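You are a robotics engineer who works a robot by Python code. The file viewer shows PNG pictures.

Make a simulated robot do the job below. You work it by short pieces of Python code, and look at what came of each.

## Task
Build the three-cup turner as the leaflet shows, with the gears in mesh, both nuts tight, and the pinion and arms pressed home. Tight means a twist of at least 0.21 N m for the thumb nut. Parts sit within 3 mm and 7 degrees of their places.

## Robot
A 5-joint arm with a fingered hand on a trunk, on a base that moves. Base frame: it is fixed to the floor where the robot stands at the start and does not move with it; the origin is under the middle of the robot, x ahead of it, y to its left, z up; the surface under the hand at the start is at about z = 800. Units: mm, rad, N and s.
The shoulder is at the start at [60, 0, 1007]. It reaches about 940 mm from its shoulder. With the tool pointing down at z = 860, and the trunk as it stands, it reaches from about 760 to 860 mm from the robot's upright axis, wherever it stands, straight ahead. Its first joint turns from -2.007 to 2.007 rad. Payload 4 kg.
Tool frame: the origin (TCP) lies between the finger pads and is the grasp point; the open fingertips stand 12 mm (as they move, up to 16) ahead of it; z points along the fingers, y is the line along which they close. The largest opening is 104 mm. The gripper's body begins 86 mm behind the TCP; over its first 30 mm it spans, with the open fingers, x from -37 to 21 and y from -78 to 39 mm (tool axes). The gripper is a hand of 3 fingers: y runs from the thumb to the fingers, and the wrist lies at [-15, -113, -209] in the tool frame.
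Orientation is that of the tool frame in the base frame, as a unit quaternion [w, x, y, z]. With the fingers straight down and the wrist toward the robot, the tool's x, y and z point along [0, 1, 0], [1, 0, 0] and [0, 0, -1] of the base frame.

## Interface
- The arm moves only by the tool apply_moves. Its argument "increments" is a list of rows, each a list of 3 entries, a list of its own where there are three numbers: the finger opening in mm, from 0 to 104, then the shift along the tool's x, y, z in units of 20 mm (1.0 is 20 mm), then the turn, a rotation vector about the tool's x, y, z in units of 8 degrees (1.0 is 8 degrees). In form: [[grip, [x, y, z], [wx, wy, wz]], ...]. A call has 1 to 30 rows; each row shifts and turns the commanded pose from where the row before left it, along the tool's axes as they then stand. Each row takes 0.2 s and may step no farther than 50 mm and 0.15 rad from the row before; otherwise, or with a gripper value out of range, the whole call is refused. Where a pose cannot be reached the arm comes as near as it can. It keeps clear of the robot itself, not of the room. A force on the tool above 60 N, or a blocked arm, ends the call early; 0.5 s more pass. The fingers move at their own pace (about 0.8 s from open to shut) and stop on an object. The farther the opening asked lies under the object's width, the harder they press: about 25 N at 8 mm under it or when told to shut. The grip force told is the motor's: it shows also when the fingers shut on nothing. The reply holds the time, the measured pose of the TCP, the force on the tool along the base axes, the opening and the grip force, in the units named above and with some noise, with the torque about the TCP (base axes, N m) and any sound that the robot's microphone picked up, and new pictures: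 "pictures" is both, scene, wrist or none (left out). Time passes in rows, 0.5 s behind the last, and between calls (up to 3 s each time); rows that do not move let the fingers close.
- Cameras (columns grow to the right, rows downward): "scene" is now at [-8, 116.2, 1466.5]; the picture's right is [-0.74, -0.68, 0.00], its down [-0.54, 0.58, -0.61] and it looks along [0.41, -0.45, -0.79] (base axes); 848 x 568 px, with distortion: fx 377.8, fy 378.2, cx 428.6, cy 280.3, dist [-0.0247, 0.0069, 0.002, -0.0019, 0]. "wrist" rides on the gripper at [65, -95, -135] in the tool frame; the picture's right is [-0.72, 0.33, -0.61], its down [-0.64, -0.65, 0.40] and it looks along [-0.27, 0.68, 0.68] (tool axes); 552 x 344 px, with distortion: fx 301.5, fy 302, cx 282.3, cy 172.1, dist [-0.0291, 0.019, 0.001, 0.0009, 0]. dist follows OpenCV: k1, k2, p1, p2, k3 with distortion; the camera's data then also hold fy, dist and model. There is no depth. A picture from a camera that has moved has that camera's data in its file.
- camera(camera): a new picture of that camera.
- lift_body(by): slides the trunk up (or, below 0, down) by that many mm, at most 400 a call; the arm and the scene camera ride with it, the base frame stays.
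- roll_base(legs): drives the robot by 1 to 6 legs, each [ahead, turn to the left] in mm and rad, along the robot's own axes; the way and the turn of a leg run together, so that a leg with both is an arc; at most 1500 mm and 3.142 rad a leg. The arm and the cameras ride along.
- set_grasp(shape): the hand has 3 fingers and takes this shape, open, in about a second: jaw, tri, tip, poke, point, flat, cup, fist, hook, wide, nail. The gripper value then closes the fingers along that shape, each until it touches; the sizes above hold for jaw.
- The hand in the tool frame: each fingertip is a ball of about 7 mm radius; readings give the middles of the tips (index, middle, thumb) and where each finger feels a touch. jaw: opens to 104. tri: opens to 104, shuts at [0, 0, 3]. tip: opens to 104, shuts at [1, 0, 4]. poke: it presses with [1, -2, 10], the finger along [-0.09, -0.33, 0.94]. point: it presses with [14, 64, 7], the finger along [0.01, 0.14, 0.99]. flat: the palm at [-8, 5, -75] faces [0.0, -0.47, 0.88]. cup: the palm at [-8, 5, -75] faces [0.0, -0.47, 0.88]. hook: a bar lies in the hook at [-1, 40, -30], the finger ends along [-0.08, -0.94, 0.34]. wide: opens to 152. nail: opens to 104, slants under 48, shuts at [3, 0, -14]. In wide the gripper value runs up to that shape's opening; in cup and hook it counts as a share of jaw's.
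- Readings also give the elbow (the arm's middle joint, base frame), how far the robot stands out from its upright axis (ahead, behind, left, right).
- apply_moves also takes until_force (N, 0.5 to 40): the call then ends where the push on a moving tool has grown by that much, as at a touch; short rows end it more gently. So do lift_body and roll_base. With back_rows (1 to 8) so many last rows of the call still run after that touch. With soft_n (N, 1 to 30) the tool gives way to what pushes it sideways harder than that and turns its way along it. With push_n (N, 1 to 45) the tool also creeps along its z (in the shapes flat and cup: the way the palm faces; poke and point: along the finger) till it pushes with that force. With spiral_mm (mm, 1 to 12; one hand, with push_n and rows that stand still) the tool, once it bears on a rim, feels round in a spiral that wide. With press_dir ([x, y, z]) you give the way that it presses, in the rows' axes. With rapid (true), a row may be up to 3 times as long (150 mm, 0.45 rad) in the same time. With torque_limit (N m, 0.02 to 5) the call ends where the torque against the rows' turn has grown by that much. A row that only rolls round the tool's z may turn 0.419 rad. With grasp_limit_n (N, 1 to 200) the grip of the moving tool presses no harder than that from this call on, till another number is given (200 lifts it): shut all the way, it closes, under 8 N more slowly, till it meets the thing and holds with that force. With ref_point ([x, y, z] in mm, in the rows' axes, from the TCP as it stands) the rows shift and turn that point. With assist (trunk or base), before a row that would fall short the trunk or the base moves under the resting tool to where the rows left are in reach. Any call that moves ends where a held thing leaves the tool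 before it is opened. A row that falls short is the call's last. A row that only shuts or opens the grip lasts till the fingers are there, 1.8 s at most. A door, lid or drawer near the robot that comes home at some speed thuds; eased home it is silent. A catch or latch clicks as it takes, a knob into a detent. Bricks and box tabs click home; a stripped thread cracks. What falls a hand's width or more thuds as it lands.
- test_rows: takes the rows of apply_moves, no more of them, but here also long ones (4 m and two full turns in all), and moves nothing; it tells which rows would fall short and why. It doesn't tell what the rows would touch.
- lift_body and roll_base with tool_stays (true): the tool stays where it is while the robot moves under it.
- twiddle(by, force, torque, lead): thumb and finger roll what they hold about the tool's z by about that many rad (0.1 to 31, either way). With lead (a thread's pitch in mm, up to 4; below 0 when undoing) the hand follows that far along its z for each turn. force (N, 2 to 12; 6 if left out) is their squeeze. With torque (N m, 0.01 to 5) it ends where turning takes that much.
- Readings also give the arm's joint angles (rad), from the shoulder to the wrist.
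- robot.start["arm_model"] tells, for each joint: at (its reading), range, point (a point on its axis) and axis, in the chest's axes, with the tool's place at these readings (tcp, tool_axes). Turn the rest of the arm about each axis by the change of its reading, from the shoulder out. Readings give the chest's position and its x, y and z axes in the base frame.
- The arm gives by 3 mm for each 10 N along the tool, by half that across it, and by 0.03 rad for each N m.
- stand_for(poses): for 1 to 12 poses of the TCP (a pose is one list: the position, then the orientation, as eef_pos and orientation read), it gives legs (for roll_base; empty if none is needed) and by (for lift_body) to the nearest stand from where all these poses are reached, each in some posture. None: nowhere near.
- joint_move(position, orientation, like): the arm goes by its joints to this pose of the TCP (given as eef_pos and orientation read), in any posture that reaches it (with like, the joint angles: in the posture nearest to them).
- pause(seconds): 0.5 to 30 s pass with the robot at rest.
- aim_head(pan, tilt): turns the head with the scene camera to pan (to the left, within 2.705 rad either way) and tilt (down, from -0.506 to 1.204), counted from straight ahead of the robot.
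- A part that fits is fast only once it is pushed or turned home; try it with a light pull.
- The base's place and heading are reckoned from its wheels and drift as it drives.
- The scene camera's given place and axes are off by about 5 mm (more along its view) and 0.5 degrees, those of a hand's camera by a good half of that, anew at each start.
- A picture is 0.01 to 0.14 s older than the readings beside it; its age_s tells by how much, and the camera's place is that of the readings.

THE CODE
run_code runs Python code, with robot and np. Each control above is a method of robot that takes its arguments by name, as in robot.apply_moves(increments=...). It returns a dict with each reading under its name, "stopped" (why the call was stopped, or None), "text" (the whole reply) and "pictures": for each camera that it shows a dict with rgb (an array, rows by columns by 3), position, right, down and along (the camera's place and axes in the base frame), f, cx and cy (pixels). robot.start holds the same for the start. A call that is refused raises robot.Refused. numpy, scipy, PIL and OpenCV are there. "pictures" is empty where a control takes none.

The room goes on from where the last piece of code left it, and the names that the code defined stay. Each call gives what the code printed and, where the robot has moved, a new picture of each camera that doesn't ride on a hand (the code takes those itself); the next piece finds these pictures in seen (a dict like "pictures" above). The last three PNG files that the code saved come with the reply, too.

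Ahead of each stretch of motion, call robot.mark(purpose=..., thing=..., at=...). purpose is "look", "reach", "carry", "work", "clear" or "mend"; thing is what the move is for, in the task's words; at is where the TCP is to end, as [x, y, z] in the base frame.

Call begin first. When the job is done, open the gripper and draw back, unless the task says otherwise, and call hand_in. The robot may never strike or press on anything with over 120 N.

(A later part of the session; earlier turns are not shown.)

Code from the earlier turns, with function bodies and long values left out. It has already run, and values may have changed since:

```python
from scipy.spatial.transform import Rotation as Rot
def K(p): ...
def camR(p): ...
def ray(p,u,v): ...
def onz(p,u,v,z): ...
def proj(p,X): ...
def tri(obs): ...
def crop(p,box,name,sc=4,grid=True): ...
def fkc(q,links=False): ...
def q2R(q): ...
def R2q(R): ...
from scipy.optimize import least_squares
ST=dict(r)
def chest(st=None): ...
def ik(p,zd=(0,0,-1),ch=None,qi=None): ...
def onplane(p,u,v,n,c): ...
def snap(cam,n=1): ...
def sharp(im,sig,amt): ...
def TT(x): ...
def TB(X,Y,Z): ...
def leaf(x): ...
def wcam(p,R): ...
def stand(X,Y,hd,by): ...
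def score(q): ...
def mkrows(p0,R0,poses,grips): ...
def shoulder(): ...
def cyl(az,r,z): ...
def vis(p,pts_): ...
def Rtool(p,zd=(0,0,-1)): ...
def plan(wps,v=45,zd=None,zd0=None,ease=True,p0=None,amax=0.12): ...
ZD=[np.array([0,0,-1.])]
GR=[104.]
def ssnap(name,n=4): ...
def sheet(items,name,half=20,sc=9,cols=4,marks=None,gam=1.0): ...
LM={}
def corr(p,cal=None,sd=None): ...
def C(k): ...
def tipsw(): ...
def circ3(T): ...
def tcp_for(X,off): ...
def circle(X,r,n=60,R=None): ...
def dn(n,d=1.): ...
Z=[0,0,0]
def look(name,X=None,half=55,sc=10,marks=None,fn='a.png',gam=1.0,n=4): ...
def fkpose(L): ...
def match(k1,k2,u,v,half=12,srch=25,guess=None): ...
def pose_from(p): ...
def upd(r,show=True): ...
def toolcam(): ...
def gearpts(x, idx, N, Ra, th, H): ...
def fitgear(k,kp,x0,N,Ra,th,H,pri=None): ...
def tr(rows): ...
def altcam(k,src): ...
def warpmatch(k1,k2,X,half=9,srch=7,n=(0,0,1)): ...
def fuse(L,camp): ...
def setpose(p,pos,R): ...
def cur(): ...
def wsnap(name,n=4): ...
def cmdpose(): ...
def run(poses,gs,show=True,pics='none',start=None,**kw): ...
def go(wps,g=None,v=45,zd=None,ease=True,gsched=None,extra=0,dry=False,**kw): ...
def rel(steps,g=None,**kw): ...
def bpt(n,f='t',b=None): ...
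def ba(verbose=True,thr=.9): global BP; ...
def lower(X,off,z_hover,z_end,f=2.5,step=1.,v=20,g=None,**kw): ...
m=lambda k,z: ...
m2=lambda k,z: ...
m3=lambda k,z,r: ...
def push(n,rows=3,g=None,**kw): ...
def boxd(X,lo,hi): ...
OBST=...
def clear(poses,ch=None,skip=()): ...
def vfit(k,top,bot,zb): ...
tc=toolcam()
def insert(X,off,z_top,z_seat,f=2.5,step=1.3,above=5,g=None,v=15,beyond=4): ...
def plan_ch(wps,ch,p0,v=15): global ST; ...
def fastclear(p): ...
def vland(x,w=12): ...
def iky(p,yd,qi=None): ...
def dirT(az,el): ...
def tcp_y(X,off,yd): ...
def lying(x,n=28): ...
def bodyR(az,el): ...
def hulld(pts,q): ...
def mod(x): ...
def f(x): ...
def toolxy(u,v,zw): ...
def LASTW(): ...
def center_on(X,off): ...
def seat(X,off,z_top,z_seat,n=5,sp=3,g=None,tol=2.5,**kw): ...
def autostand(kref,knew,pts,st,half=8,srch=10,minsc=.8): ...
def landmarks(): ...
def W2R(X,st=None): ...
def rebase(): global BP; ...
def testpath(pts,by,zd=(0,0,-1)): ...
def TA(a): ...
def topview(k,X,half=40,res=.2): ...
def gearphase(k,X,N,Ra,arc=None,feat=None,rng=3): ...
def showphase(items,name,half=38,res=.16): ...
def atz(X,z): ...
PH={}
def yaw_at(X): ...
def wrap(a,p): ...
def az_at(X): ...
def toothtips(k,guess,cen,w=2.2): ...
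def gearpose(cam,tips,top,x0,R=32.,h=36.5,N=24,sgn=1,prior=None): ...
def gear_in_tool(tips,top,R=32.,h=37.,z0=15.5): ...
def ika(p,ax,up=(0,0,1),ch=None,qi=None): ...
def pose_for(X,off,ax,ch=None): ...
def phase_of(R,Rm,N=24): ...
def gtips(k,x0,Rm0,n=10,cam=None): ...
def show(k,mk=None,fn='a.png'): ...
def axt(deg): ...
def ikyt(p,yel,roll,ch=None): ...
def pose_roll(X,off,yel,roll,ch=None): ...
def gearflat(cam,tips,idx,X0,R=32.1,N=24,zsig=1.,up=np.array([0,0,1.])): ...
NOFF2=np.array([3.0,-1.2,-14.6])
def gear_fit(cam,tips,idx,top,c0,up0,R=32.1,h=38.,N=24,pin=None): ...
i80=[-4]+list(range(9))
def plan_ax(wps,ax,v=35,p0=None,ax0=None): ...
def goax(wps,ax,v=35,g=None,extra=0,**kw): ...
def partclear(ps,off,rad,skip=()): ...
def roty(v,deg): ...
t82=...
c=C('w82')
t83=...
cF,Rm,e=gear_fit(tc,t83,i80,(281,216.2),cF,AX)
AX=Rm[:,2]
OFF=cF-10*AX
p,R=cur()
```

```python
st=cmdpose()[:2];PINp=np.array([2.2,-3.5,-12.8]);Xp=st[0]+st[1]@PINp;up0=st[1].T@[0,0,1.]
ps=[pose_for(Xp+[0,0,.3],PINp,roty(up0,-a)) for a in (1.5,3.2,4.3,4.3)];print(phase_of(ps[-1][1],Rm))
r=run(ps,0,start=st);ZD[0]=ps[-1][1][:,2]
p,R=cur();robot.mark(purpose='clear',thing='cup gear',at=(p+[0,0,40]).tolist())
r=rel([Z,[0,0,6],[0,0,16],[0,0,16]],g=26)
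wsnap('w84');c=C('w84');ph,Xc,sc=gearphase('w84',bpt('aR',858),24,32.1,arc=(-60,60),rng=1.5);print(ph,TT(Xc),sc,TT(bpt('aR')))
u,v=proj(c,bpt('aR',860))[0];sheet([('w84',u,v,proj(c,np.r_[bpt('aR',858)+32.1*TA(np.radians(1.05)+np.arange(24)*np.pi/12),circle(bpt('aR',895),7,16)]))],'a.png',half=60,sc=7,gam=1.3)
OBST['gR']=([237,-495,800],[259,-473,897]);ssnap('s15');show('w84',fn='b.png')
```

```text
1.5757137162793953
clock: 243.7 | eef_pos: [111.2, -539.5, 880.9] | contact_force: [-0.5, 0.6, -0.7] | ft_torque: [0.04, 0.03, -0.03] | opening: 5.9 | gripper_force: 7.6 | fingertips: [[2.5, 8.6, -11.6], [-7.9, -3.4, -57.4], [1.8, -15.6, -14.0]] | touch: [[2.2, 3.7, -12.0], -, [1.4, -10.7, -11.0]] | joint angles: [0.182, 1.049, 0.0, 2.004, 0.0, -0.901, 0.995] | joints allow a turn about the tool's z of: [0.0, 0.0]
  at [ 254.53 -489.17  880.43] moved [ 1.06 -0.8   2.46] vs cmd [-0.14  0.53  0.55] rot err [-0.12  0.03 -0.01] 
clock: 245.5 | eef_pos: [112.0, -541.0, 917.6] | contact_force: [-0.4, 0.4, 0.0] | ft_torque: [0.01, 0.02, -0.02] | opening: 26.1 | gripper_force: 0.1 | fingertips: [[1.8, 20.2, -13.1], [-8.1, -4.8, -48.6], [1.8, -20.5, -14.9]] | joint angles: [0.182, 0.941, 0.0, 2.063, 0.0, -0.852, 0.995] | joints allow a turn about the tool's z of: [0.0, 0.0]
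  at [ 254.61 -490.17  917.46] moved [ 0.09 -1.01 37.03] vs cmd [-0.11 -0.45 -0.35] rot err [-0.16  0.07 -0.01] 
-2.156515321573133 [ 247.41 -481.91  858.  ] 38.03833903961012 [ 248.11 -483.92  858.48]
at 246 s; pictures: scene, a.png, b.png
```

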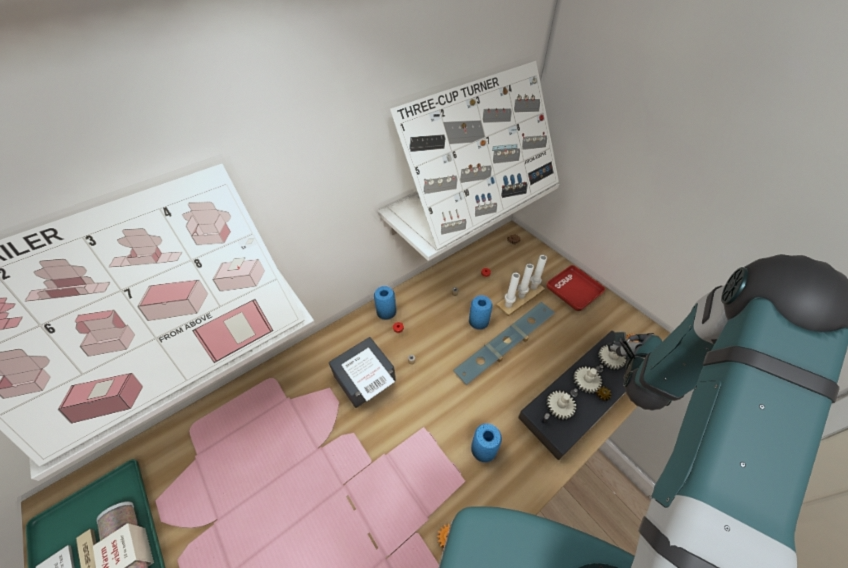

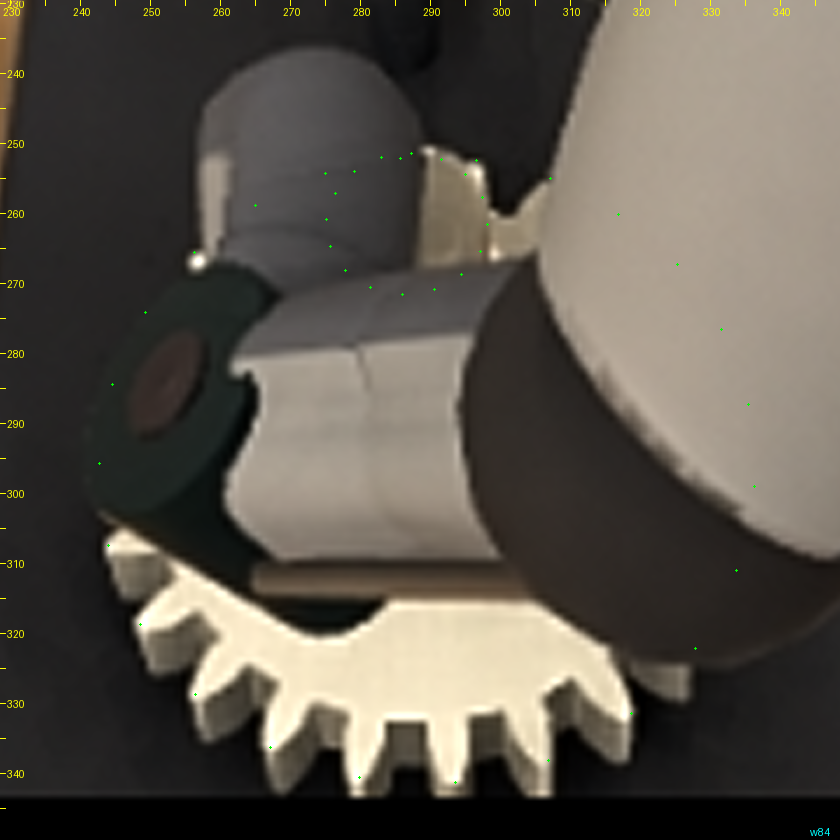

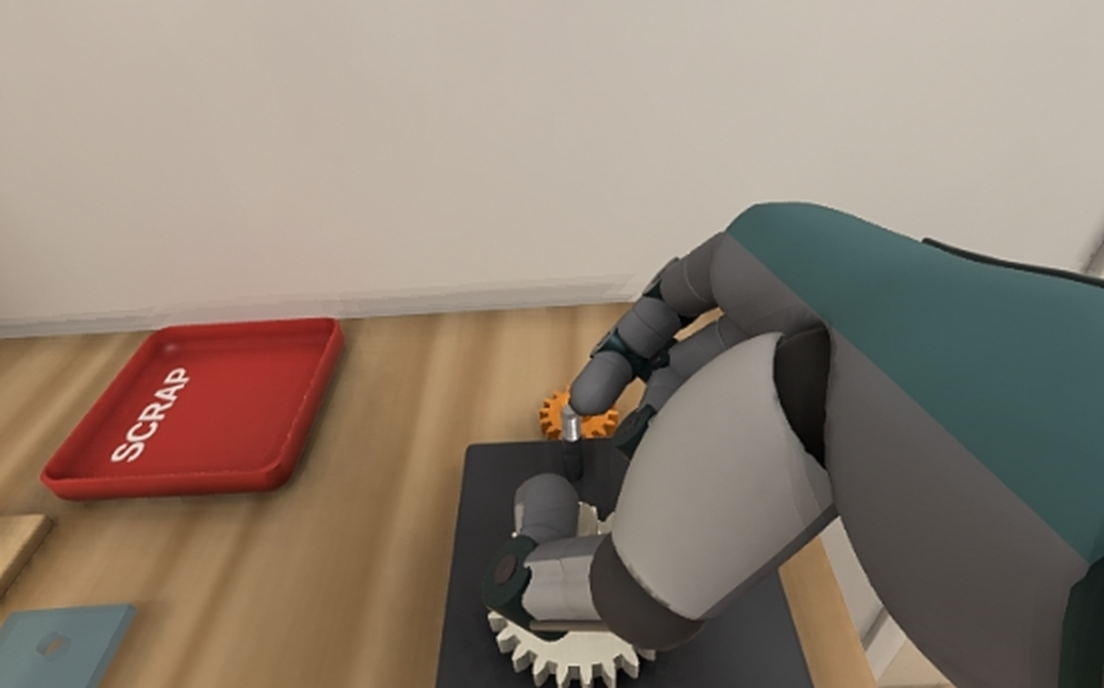

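```python
PH['gR']=1.0
for n,k in (('aL','gL'),('aM','gM'),('aR','gR')):
    x_,y_=TT(bpt(n))[:2];OBST[k]=([x_-6.5,y_-6.5,800],[x_+6.5,y_+6.5,896]);OBST[k+'h']=([x_-9.5,y_-9.5,800],[x_+9.5,y_+9.5,877]);OBST[k+'d']=([x_-29,y_-29,800],[x_+29,y_+29,858])
OBST.pop('posts')
S2=atz(LM['sp2'],811.5)
for roll in (0,-.2,-.3,-.4):
    pg,Rg,q,e=pose_roll(S2,NOFF2,0,roll);up=Rg.T@[0,0,1];pp,Rp=pose_for(bpt('sR',870),NOFF2,up);y=TT(Rp[:,1])
    print(roll,'elb',q[2].round(2),round(e,1),up,clear([(pg,Rg),(pg+[0,0,32],Rg)]),'| place yaz',np.degrees(np.arctan2(y[1],y[0])).round(),{k:v[:2] for k,v in clear([(pp,Rp)],skip=('sR',)).items()})
```

```text
0 elb 0.54 0.0 [ 0.  0. -1.] {'foam1': (18, 10, [682.0, -349.0, 797.0]), 'sp2': (-2, 0, [682.0, -349.0, 797.0]), 'shelfR': (31, 13, [682.0, -349.0, 829.0])} | place yaz -70.0 {'base': (15, 1), 'gR': (4, 3), 'gRh': (0, 3), 'gRd': (7, 3)}
-0.2 elb 0.53 0.0 [-0.12  0.   -0.99] {'foam1': (21, 10, [682.0, -351.0, 797.0]), 'sp2': (-1, 0, [682.0, -351.0, 797.0]), 'shelfR': (28, 13, [682.0, -351.0, 829.0])} | place yaz -61.0 {'base': (16, 1), 'gR': (6, 6), 'gRh': (5, 3), 'gRd': (8, 3)}
-0.3 elb 0.55 0.0 [-0.18  0.   -0.98] {'foam1': (21, 10, [682.0, -352.0, 798.0]), 'sp2': (0, 0, [682.0, -352.0, 798.0]), 'shelfR': (29, 13, [682.0, -352.0, 830.0])} | place yaz -56.0 {'base': (16, 1), 'gR': (7, 6), 'gRh': (8, 3), 'gRd': (8, 3)}
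-0.4 elb 0.59 0.0 [-0.25 -0.   -0.97] {'foam1': (21, 10, [682.0, -353.0, 798.0]), 'sp2': (0, 0, [682.0, -353.0, 798.0]), 'shelfR': (30, 13, [682.0, -353.0, 830.0])} | place yaz -51.0 {'base': (16, 0), 'gR': (8, 6), 'gRh': (11, 3), 'gRd': (8, 3)}
at 246 s; pictures: none, as the robot has not moved
```

```python
pg,Rg,q,e=pose_roll(S2,NOFF2,0,-.3);UP=Rg.T@[0,0,1];pa=pg+[0,0,30]
wps=[TB(330,-450,925),TB(500,-345,922),TB(610,-338,895),TB(670,-348,850),pa]
st,ps=plan_ax(wps,UP,v=42);print(len(ps),clear(ps));rows=mkrows(*st,ps,0);print(max(np.linalg.norm(r_[2])*np.radians(8) for r_ in rows),robot.test_rows(increments=rows)['text'][:60])
```

```text
14 {'gR': (30, 0, [273.0, -481.0, 920.0]), 'foam1': (5, 3, [635.0, -341.0, 882.0]), 'shelfR': (27, 13, [678.0, -350.0, 837.0]), 'sp2': (15, 0, [682.0, -352.0, 828.0])}
0.2570985186039004 every row is in reach
fingertips at the last pose, as now be
at 246 s; pictures: scene
```

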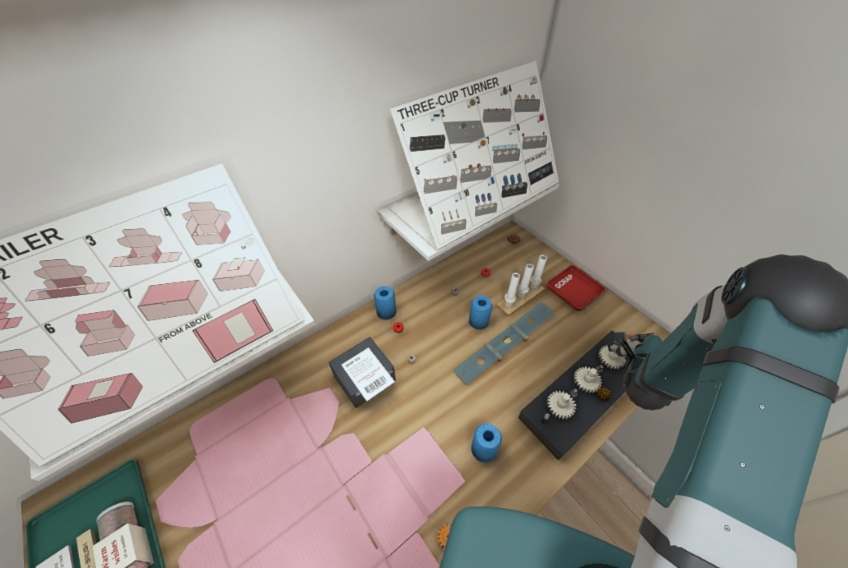

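```python
def plan_ax(wps,ax,v=35,p0=None,frac=1.):
    st=cmdpose()[:2] if p0 is None else p0
    Rend=ika(np.array(wps[-1]),ax)[1];a0=st[1].T@[0,0,1.];ax=np.array(ax,float)
    for it in range(12):
        ps=plan(wps,v=v,zd=Rend[:,2],zd0=st[1][:,2],p0=st[0],amax=.12*.9**it);out=[];q=ik(st[0],st[1][:,2])[0]
        s=np.cumsum(np.linalg.norm(np.diff(np.array([st[0]]+[p for p,_ in ps]),axis=0),axis=1))
        for (p,_),si in zip(ps,s/s[-1]):
            w=min(1,si/frac);q,R,e=ika(p,a0*(1-w)+ax*w,qi=q);assert e<1,(e,TT(p));out.append((p,R))
        if max(np.linalg.norm(r_[2]) for r_ in mkrows(*st,out,0))*np.radians(8)<.145: break
        v*=.92
    return st,out
def goax(wps,ax,v=35,g=None,extra=0,frac=1.,gsched=None,**kw):
    st,ps=plan_ax(wps,ax,v,frac=frac);ps=ps+[ps[-1]]*extra;g=GR[0] if g is None else g
    r=run(ps,g if gsched is None else [gsched(i,len(ps),p[0]) for i,p in enumerate(ps)],start=st,**kw);ZD[0]=ps[-1][1][:,2];return r
wps=[TB(330,-450,925),TB(500,-355,922),TB(625,-345,905),TB(676,-351,858),pa]
st,ps=plan_ax(wps,UP,v=45);cl=clear(ps);print(len(ps),cl)
if min(v[0] for k,v in cl.items())>=10:
    robot.mark(purpose='reach',thing='spacer',at=pg.tolist())
    r=goax(wps,UP,v=45,g=27,extra=1)
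    look('w85',X=atz(S2,822),half=50,sc=9,marks=np.r_[circle(atz(S2,818.5),8.5,16),circle(atz(S2,799.7),8.5,16)])
```

```text
18 {'gR': (29, 0, [269.0, -483.0, 920.0]), 'arms': (40, 4, [516.0, -350.0, 921.0]), 'foam1': (23, 3, [662.0, -349.0, 879.0]), 'shelfR': (16, 12, [662.0, -349.0, 879.0]), 'sp2': (15, 0, [682.0, -352.0, 828.0])}
clock: 249.5 | eef_pos: [560.3, -522.8, 829.1] | contact_force: [0.1, -0.7, 1.3] | ft_torque: [-0.03, 0.0, -0.07] | opening: 26.8 | gripper_force: 0.1 | fingertips: [[2.3, 21.0, -13.3], [-8.0, -3.5, -47.3], [1.6, -22.0, -15.1]] | joint angles: [-0.503, 1.503, 0.0, 0.696, 0.0, 0.279, -0.302] | joints allow a turn about the tool's z of: [0.0, 0.0]
  at [ 681.81 -350.2   827.74] moved [427.2  139.97 -89.72] vs cmd [-0.19  1.69  0.04] rot err [ 0.17  0.03 -0.21]
at 250 s; pictures: scene, a.png
```

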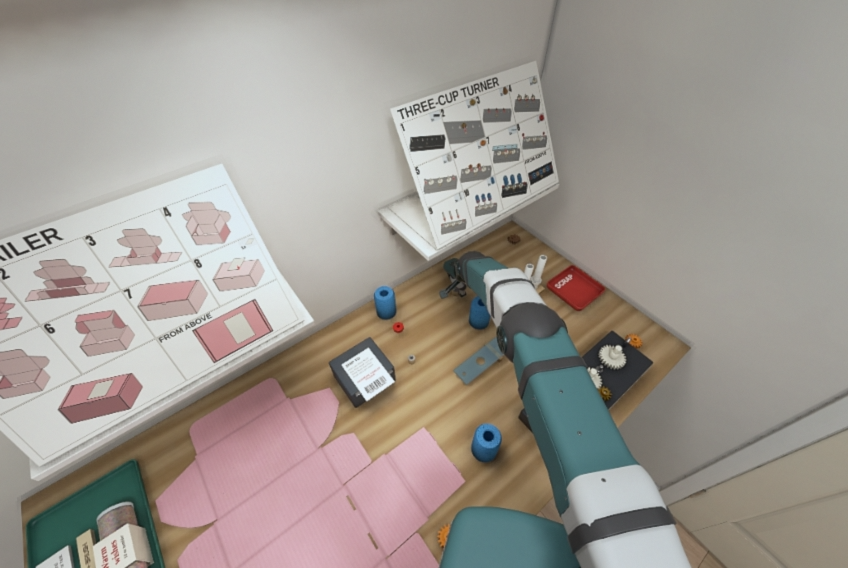

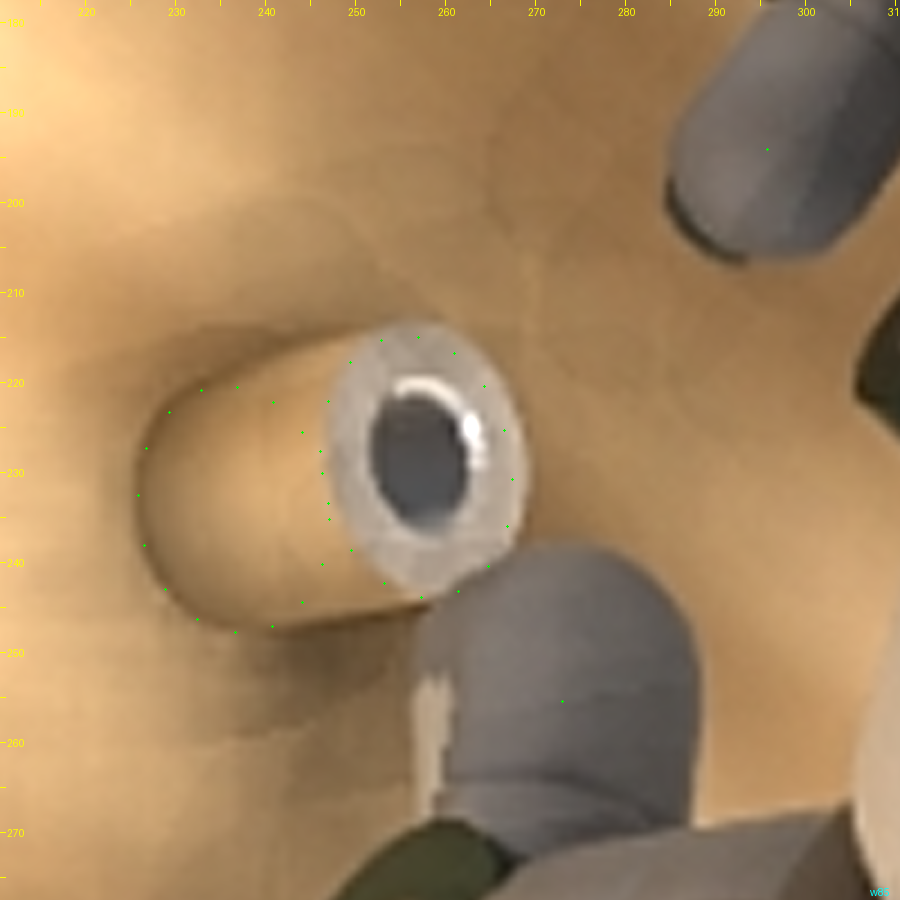

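```python
c=C('w85');Xs=onz(c,258,228.4,819.2);print(TT(Xs),TT(S2));S2=atz(Xs,812)
pg,Rg=pose_for(S2,NOFF2,UP);r=goax([pg],UP,v=10,g=27,extra=1);print(ST.get('touch'))
look('w86',X=atz(S2,815),half=50,sc=9,marks=np.r_[circle(atz(S2,819.2),9,16),circle(atz(S2,799.7),9,16)]);p,R=cur();print(R.T@(S2-p),TT(p+R@NOFF2))
```

```text
[ 682.9  -346.03  819.2 ] [ 682.51 -346.17  811.5 ]
clock: 250.8 | eef_pos: [560.9, -524.6, 799.6] | contact_force: [1.0, 0.1, 0.7] | ft_torque: [0.01, 0.01, 0.01] | opening: 26.8 | gripper_force: 0.2 | fingertips: [[2.3, 21.0, -13.3], [-8.0, -3.5, -47.3], [1.6, -22.0, -15.1]] | joint angles: [-0.501, 1.618, 0.0, 0.55, 0.0, 0.309, -0.3] | joints allow a turn about the tool's z of: [0.0, 0.0]
  at [ 681.86 -352.13  798.02] moved [  0.05  -1.93 -29.72] vs cmd [-0.53 -0.37 -0.18] rot err [ 0.21  0.05 -0.01] 
None
[  3.48  -0.86 -14.86] [ 682.42 -346.43  811.83]
at 251 s; pictures: scene, a.png
```

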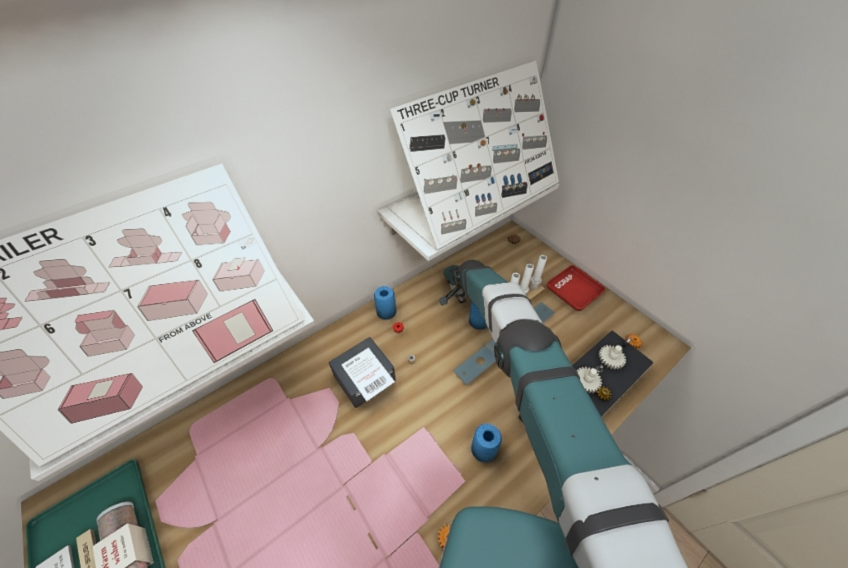

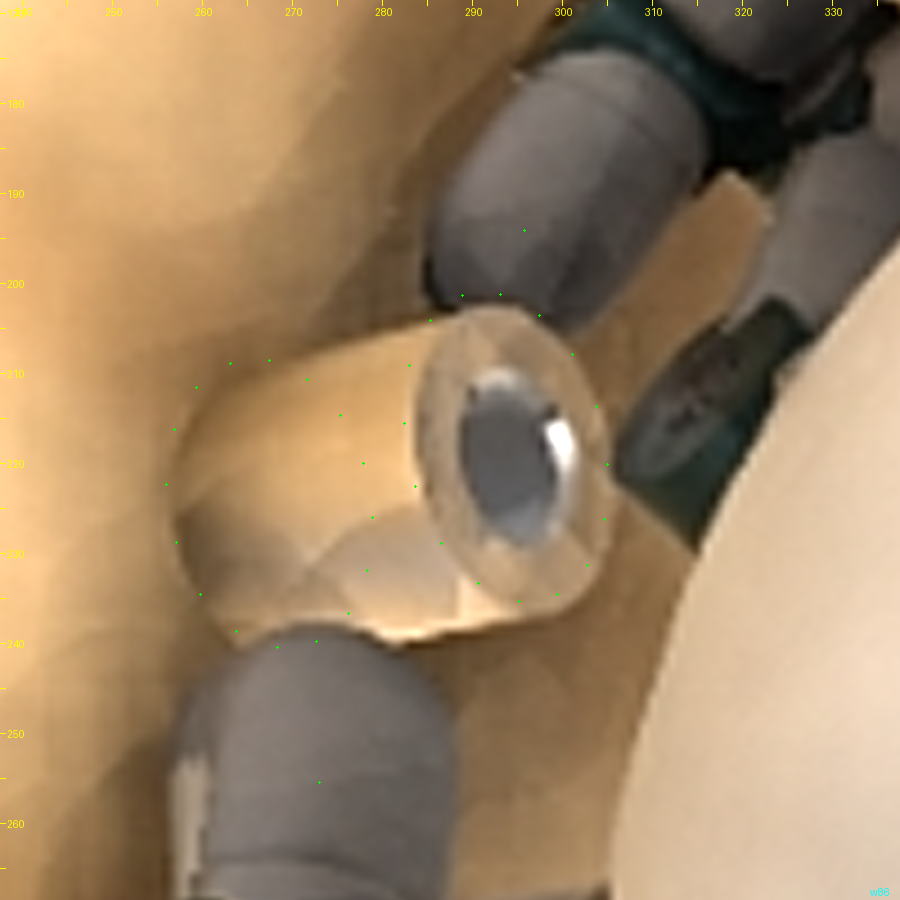

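```python
r=rel([Z,Z,Z],g=0,grasp_limit_n=6);print(ST.get('touch'))
robot.mark(purpose='carry',thing='spacer',at=bpt('sR',858).tolist())
r=rel([[0,0,3],[0,0,9],[0,0,9],[0,0,3],Z]);print(ST.get('touch'))
wsnap('w87');sheet([('w87',280,222)],'a.png',half=40,sc=11)
```

```text
clock: 252.7 | eef_pos: [560.9, -524.6, 799.7] | contact_force: [0.1, -0.4, -0.2] | mean force: [-0.05, 0.01, 0.37] | ft_torque: [-0.01, 0.0, 0.01] | opening: 11.7 | gripper_force: 5.6 | fingertips: [[3.9, 13.2, -12.9], [-7.4, -2.4, -56.0], [2.5, -15.0, -14.8]] | touch: [[2.9, 7.6, -13.5], -, [3.6, -9.2, -15.4]] | joint angles: [-0.503, 1.618, 0.0, 0.552, 0.0, 0.307, -0.3] | joints allow a turn about the tool's z of: [0.0, 0.0]
  at [ 682.07 -351.38  797.74] moved [ 0.21  0.75 -0.28] vs cmd [-0.41  0.35 -0.26] rot err [ 0.2   0.04 -0.05] 
[[2.9, 7.6, -13.5], None, [3.6, -9.2, -15.4]]
clock: 253.8 | eef_pos: [561.2, -523.0, 822.3] | contact_force: [-0.1, 0.3, 0.2] | ft_torque: [0.01, 0.01, -0.04] | opening: 11.6 | gripper_force: 6.3 | fingertips: [[3.9, 13.2, -12.9], [-8.7, -3.0, -59.4], [2.5, -15.0, -14.8]] | touch: [[2.6, 7.9, -13.2], -, [3.8, -9.7, -15.3]] | joint angles: [-0.503, 1.52, 0.0, 0.674, 0.0, 0.281, -0.3] | joints allow a turn about the tool's z of: [0.0, 0.0]
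  at [ 682.19 -351.15  822.63] moved [ 0.11  0.22 24.89] vs cmd [-0.2   0.73  0.74] rot err [ 0.06  0.   -0.03] 
[[2.6, 7.9, -13.2], None, [3.8, -9.7, -15.3]]
at 254 s; pictures: scene, a.png
```

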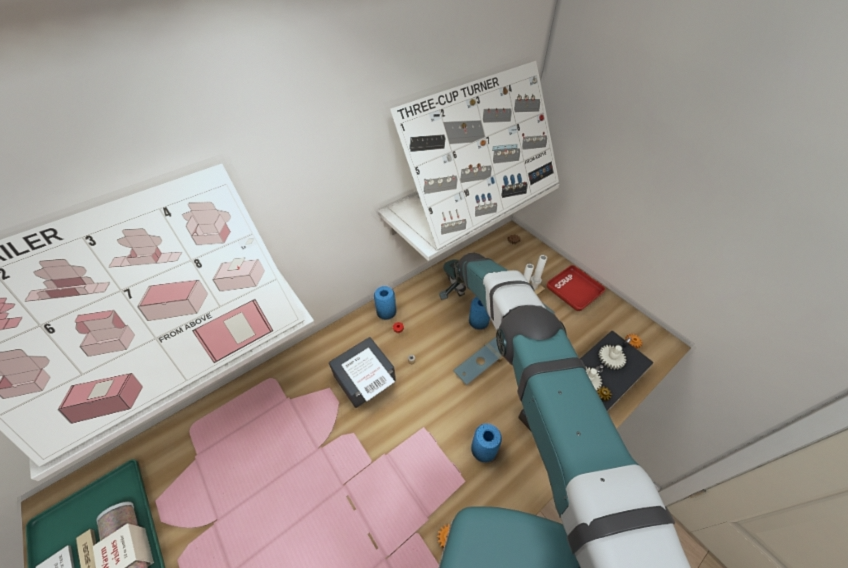

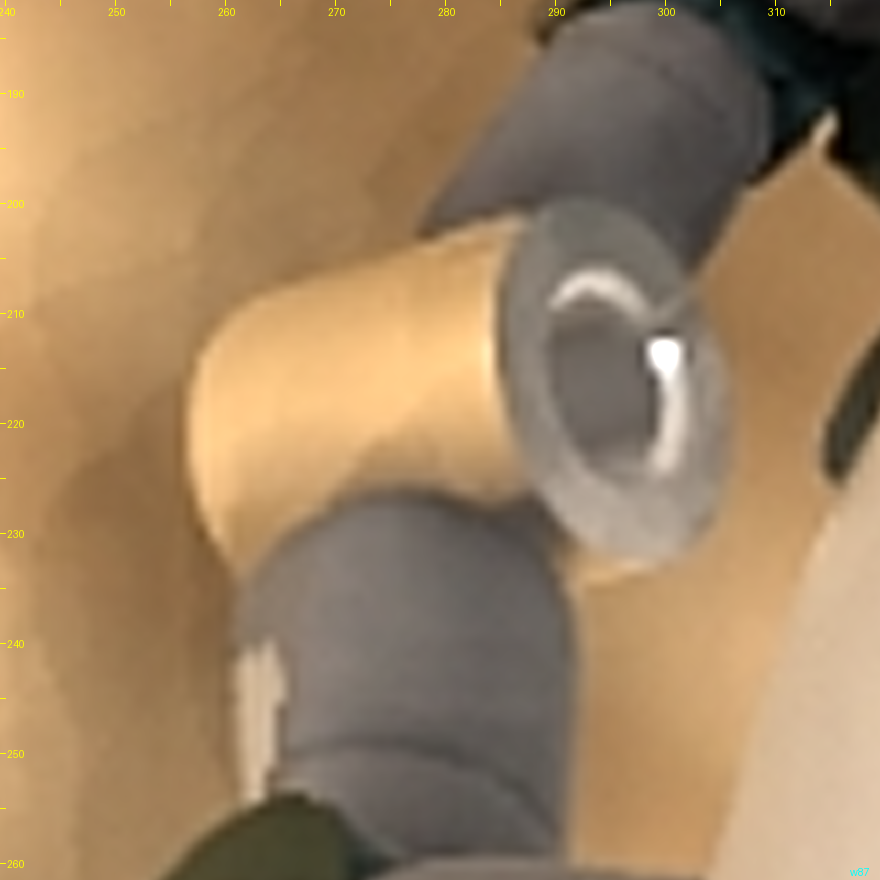

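```python
def cylfit(cam,top,bot,side,c0,up0,R,L,pin=None,fitR=False,zp=None):
    """c0 = centre of the bottom face; returns bottom centre, axis"""
    up0=np.array(up0,float)/np.linalg.norm(up0);a=np.linspace(0,2*np.pi,361)
    def mod(x):
        ax=Rot.from_rotvec([x[3],x[4],0]).apply(up0);e1=np.cross(ax,[0,1,0]);e1/=np.linalg.norm(e1);e2=np.cross(ax,e1);return ax,np.outer(np.cos(a),e1)+np.outer(np.sin(a),e2)
    def dist(pts,uv):
        out=[]
        for q in pts:
            i=min(np.linalg.norm(uv-q,axis=1).argmin(),359);t=uv[i+1]-uv[i];t/=np.linalg.norm(t);out.append((q-uv[i])@[-t[1],t[0]])
        return out
    def f(x):
        ax,cr=mod(x);Rr=R+(x[5] if fitR else 0);e=dist(np.array(top,float),proj(cam,x[:3]+L*ax+Rr*cr))+dist(np.array(bot,float),proj(cam,x[:3]+Rr*cr))
        o=np.array(cam['position'])
        for u,v in side:
            d=ray(cam,u,v);n=np.cross(d,ax);n/=np.linalg.norm(n);e.append((abs((x[:3]-o)@n)-Rr)*1.9)
        e=list(np.array(e)/.4)+[x[5]]
        if pin is not None: d=np.array(pin)-x[:3];e+=list((d-ax*(d@ax))/.6)
        if zp is not None: e.append(((np.array(pin)-x[:3])@ax-zp)/1.)
        return e
    o=least_squares(f,np.r_[c0,0,0,0],diff_step=None,x_scale=[1,1,1,.05,.05,1]);return o.x[:3],mod(o.x)[0],np.sqrt(np.mean(o.fun**2))*.4,o.x[5]
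top=[(284.5,212),(286,204),(292,199.5),(299,202.5),(303.5,210),(306,220),(304,229.5),(298,233),(291.5,229),(286.5,221)];bot=[(256.3,220),(257.5,213.5),(261,209.5),(257.5,227),(260,232.5)];side=[(270,205.5),(280,202.5),(293,234.5)]
OFF,AX,e,dR=cylfit(tc,top,bot,side,NOFF2-12*UP,UP,9,19.5,pin=[3.2,-.9,-14],fitR=True,zp=11.8);print(OFF,AX,UP,e,dR)
p1,R1=pose_for(bpt('sR',888),OFF,AX);print(TT(p1))
wps=[TB(668,-352,880),TB(615,-352,905),TB(480,-400,908),TB(330,-520,900),p1+TB(16,-2,4),p1]
st,ps=plan_ax(wps,AX,v=40,frac=.5);print(len(ps),clear(ps),partclear(ps,OFF,9))
```

```text
[ 6.25 -0.99 -3.49] [-0.21  0.07 -0.98] [-0.18  0.   -0.98] 0.263256213529301 0.047077643530723884
[ 241.53 -546.89  885.96]
16 {'shelfR': (14, 12, [669.0, -352.0, 878.0]), 'foam1': (22, 3, [638.0, -351.0, 899.0]), 'sp2': (28, 0, [681.0, -352.0, 841.0]), 'arms': (24, 4, [491.0, -391.0, 908.0]), 'gR': (9, 3, [271.0, -545.0, 893.0]), 'gRh': (23, 3, [251.0, -549.0, 888.0]), 'sR': (9, 1, [251.0, -549.0, 888.0]), 'gRd': (34, 3, [242.0, -547.0, 886.0])} {'sp2': (24, [682.0, -345.0, 843.0]), 'foam1': (21, [602.0, -348.0, 908.0]), 'sR': (4, [247.0, -542.0, 888.0])}
at 254 s; pictures: scene
```

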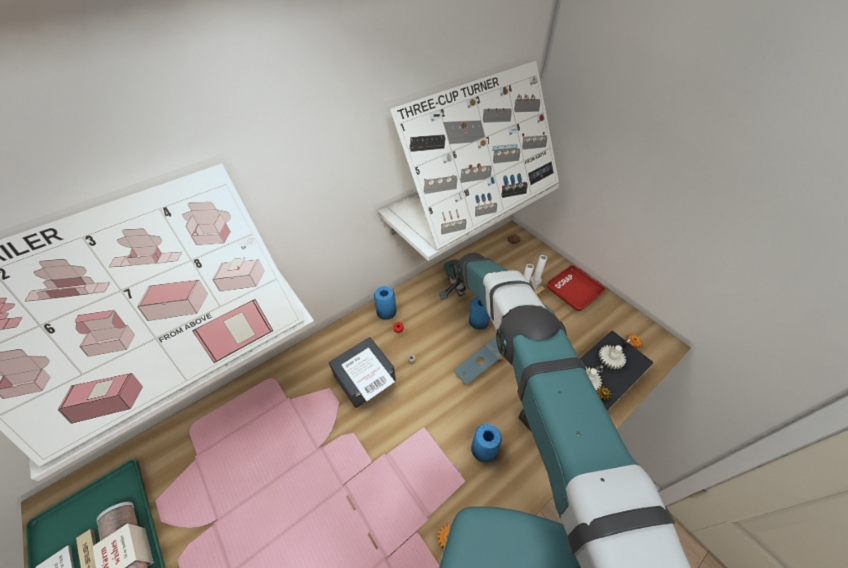

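```python
wps=[TB(668,-352,878),TB(615,-350,905),TB(470,-385,908),TB(320,-515,906),p1+TB(8,1,14),p1]
st,ps=plan_ax(wps,AX,v=40,frac=.5);print(len(ps),clear(ps),partclear(ps,OFF,9))
r=goax(wps,AX,v=40,frac=.5,extra=1);print(ST.get('touch'))
p,R=cur();print(TT(p+R@OFF),TT(bpt('sR')))
look('w88',X=bpt('sR',880),half=50,sc=9,marks=np.r_[circle(bpt('sR','b'),4,12),circle(bpt('sR'),4,12),circle(p+R@OFF,9,16),circle(p+R@(OFF+19.5*AX),9,16)])
```

```text
17 {'shelfR': (16, 12, [670.0, -352.0, 875.0]), 'foam1': (21, 3, [641.0, -350.0, 898.0]), 'sp2': (27, 0, [681.0, -352.0, 840.0]), 'arms': (38, 4, [466.0, -389.0, 908.0]), 'gR': (15, 3, [242.0, -547.0, 886.0]), 'gRh': (23, 3, [242.0, -547.0, 886.0]), 'sR': (9, 1, [242.0, -547.0, 886.0]), 'gRd': (34, 3, [242.0, -547.0, 886.0])} {'sp2': (23, [682.0, -345.0, 842.0]), 'foam1': (21, [607.0, -344.0, 908.0]), 'sR': (4, [247.0, -542.0, 888.0])}
clock: 257.9 | eef_pos: [82.5, -591.4, 886.6] | contact_force: [0.7, -0.1, 0.6] | ft_torque: [0.01, -0.01, -0.01] | opening: 11.8 | gripper_force: 6.3 | fingertips: [[3.7, 11.9, -13.4], [-8.7, -3.0, -59.4], [2.5, -15.0, -14.8]] | touch: [[2.3, 8.2, -13.4], -, [3.1, -7.9, -14.7]] | joint angles: [0.178, 0.979, 0.0, 1.705, 0.0, -0.281, -0.316] | joints allow a turn about the tool's z of: [0.0, 0.0]
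  at [ 240.81 -546.43  885.82] moved [-441.38 -195.27   63.2 ] vs cmd [-0.72  0.46 -0.14] rot err [ 0.19 -0.03 -0.07] 
[[2.3, 8.2, -13.4], None, [3.1, -7.9, -14.7]]
[ 245.8  -541.61  887.86] [ 246.52 -542.07  883.01]
at 258 s; pictures: scene, a.png
```

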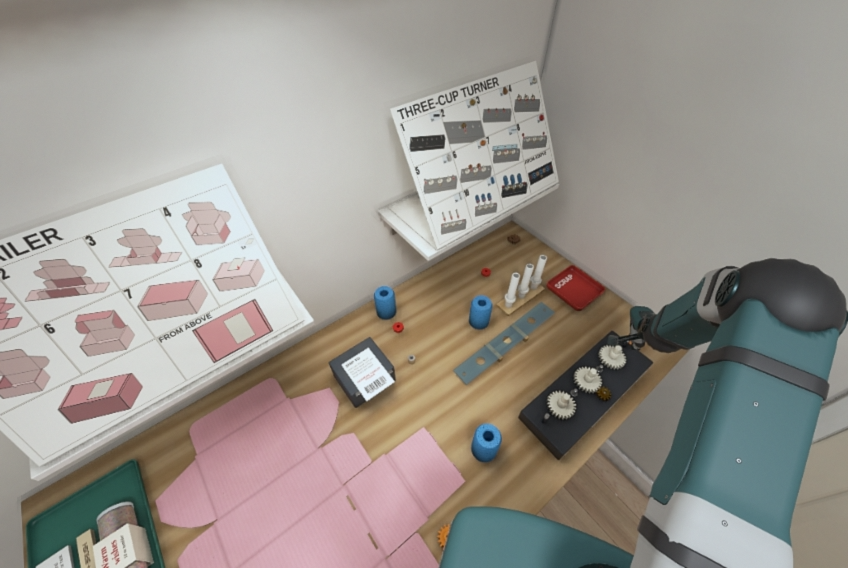

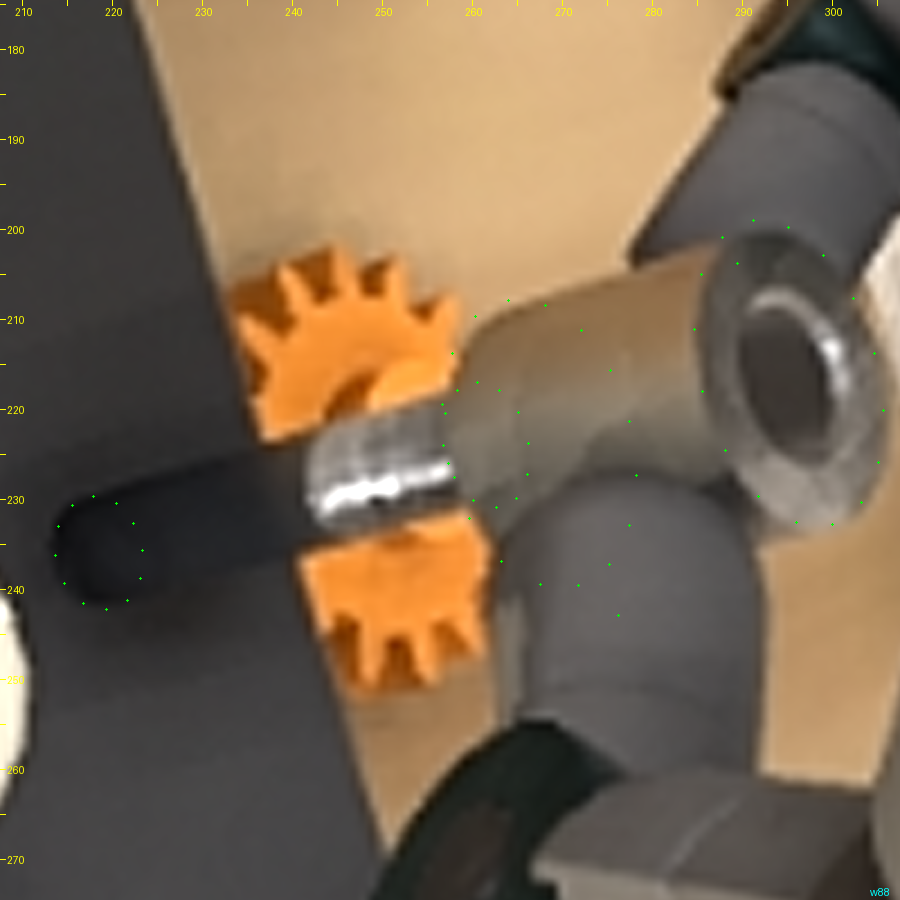

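```python
robot.mark(purpose='work',thing='spacer',at=(p-[0,0,28]).tolist())
r=rel([TB(.7,-.2,-1.5)]+dn(5,1.3)+dn(5,4),until_force=2.5);p,R=cur();print('bottom',TT(p+R@OFF),ST.get('touch'))
look('w89',X=bpt('sR',865),half=60,sc=8,marks=np.r_[circle(bpt('sR','b'),4,12),circle(bpt('sR'),4,12)])
```

```text
clock: 259.3 | eef_pos: [83.7, -592.4, 882.2] | contact_force: [-0.2, 0.5, 0.7] | ft_torque: [0.01, -0.02, 0.03] | opening: 11.9 | gripper_force: 6.0 | fingertips: [[4.2, 11.5, -14.0], [-8.7, -3.0, -59.4], [1.7, -14.9, -15.4]] | touch: [[3.1, 8.2, -13.4], -, [2.0, -8.8, -14.2]] | joint angles: [0.176, 0.99, 0.0, 1.696, 0.0, -0.284, -0.314] | joints allow a turn about the tool's z of: [0.0, 0.0] | stopped in row 5: the force on the tool changed by as much as was asked; the commanded pose now lies on the row's line, as far along as the tool got
  at [ 241.75 -547.07  882.1 ] moved [ 0.94 -0.64 -3.73] vs cmd [-0.42  0.11 23.99] rot err [ 0.16 -0.   -0.01] STOP
bottom [ 246.74 -542.25  884.13] [[3.1, 8.2, -13.4], None, [2.0, -8.8, -14.2]]
at 259 s; pictures: scene, a.png
```

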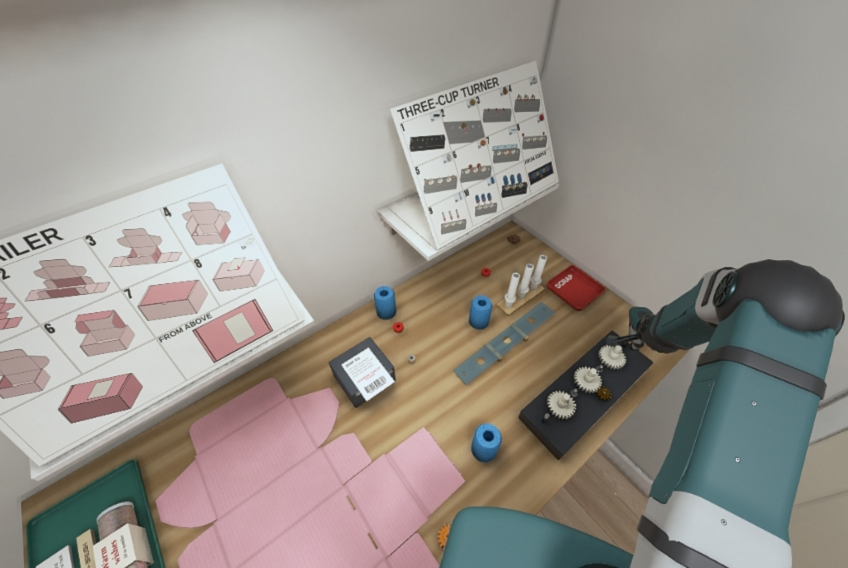

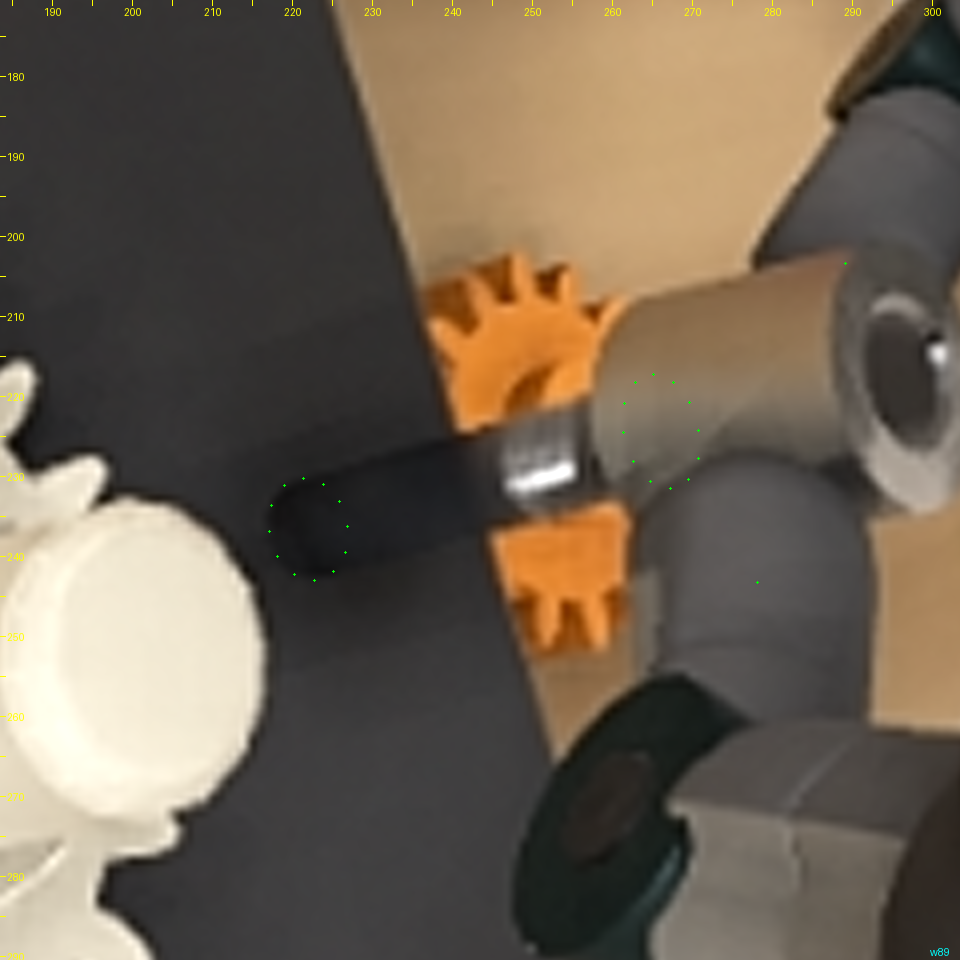

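```python
cor=R@np.array([1.0,-1.1,0]);cor[2]=0
r=rel([cor+[0,0,.4],Z]+dn(4,1.2)+dn(5,4),until_force=2.5);p,R=cur();print('bottom',TT(p+R@OFF),ST.get('touch'))
look('w90',X=bpt('sR',865),half=60,sc=8,marks=np.r_[circle(bpt('sR','b'),4,12),circle(bpt('sR'),4,12)])
```

```text
clock: 261.9 | eef_pos: [85.0, -591.5, 869.6] | contact_force: [-0.5, 0.7, -0.5] | ft_torque: [0.0, 0.0, -0.02] | opening: 11.8 | gripper_force: 6.0 | fingertips: [[3.6, 12.1, -13.6], [-8.7, -3.0, -59.4], [1.7, -14.9, -15.4]] | touch: [[3.0, 7.1, -13.5], -, [3.1, -8.8, -14.2]] | joint angles: [0.175, 1.023, 0.0, 1.682, 0.0, -0.302, -0.314] | joints allow a turn about the tool's z of: [0.0, 0.0] | stopped in row 10: the force on the tool changed by as much as was asked; the commanded pose now lies on the row's line, as far along as the tool got
  at [ 242.5  -545.68  868.58] moved [  0.76   1.39 -13.52] vs cmd [-0.09  0.02 10.51] rot err [0.14 0.05 0.03] STOP
bottom [ 247.49 -540.85  870.62] [[3.0, 7.1, -13.5], None, [3.1, -8.8, -14.2]]
at 262 s; pictures: scene, a.png
```

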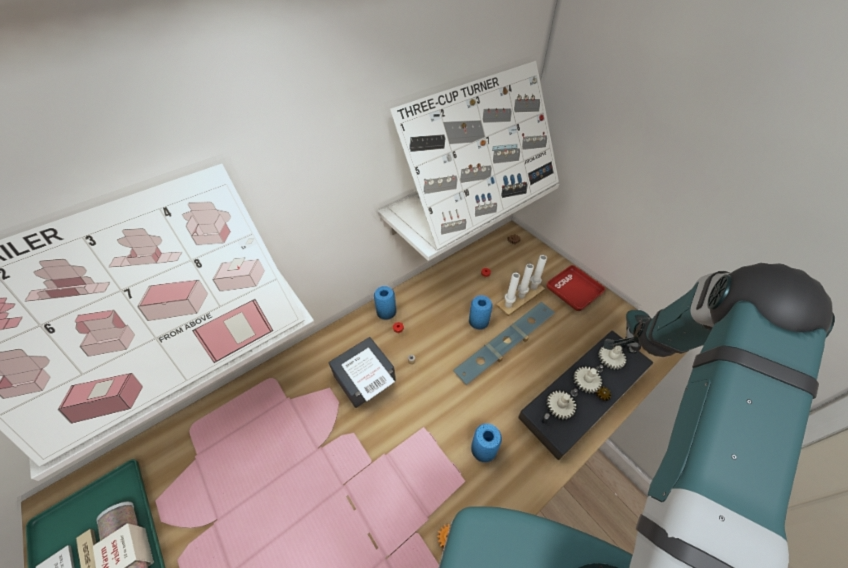

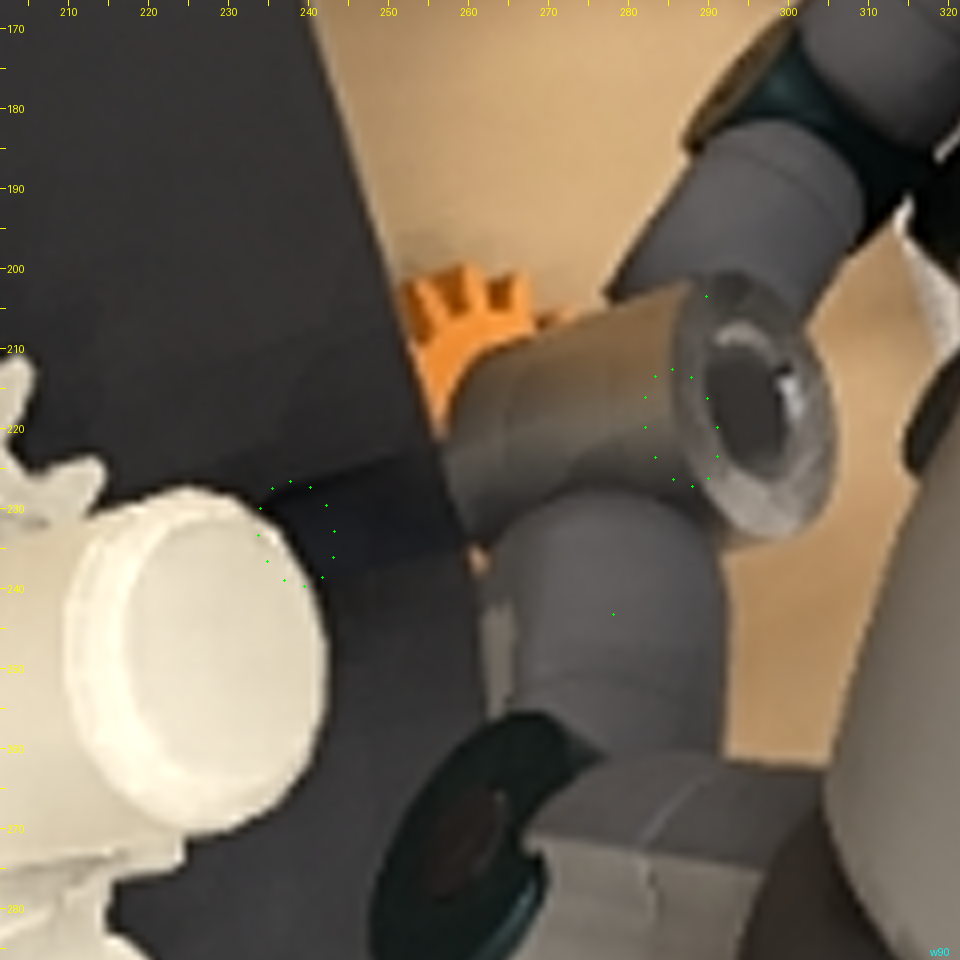

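```python
r=rel([TB(-.3,-.4,-1)]+dn(3,1.2)+dn(3,2.6),until_force=4);p,R=cur();print('bottom',TT(p+R@OFF),ST.get('touch'))
look('w91',X=bpt('sR',865),half=60,sc=8,marks=np.r_[circle(bpt('sR','b'),4,12),circle(bpt('sR'),4,12)])
```

```text
clock: 263.6 | eef_pos: [83.1, -591.1, 855.7] | contact_force: [-0.2, 0.6, 0.5] | ft_torque: [0.01, 0.01, 0.0] | opening: 11.7 | gripper_force: 6.3 | fingertips: [[4.4, 13.1, -15.1], [-8.7, -3.0, -59.4], [3.0, -15.3, -15.2]] | touch: [[2.2, 7.9, -12.9], -, [4.3, -10.2, -15.1]] | joint angles: [0.176, 1.056, 0.0, 1.663, 0.0, -0.318, -0.314] | joints allow a turn about the tool's z of: [0.0, 0.0]
  at [ 242.26 -546.18  855.61] moved [ -0.25  -0.5  -12.97] vs cmd [ 0.05 -0.3  -1.14] rot err [ 0.09 -0.01 -0.01] 
bottom [ 247.24 -541.35  857.65] [[2.2, 7.9, -12.9], None, [4.3, -10.2, -15.1]]
at 264 s; pictures: scene, a.png
```

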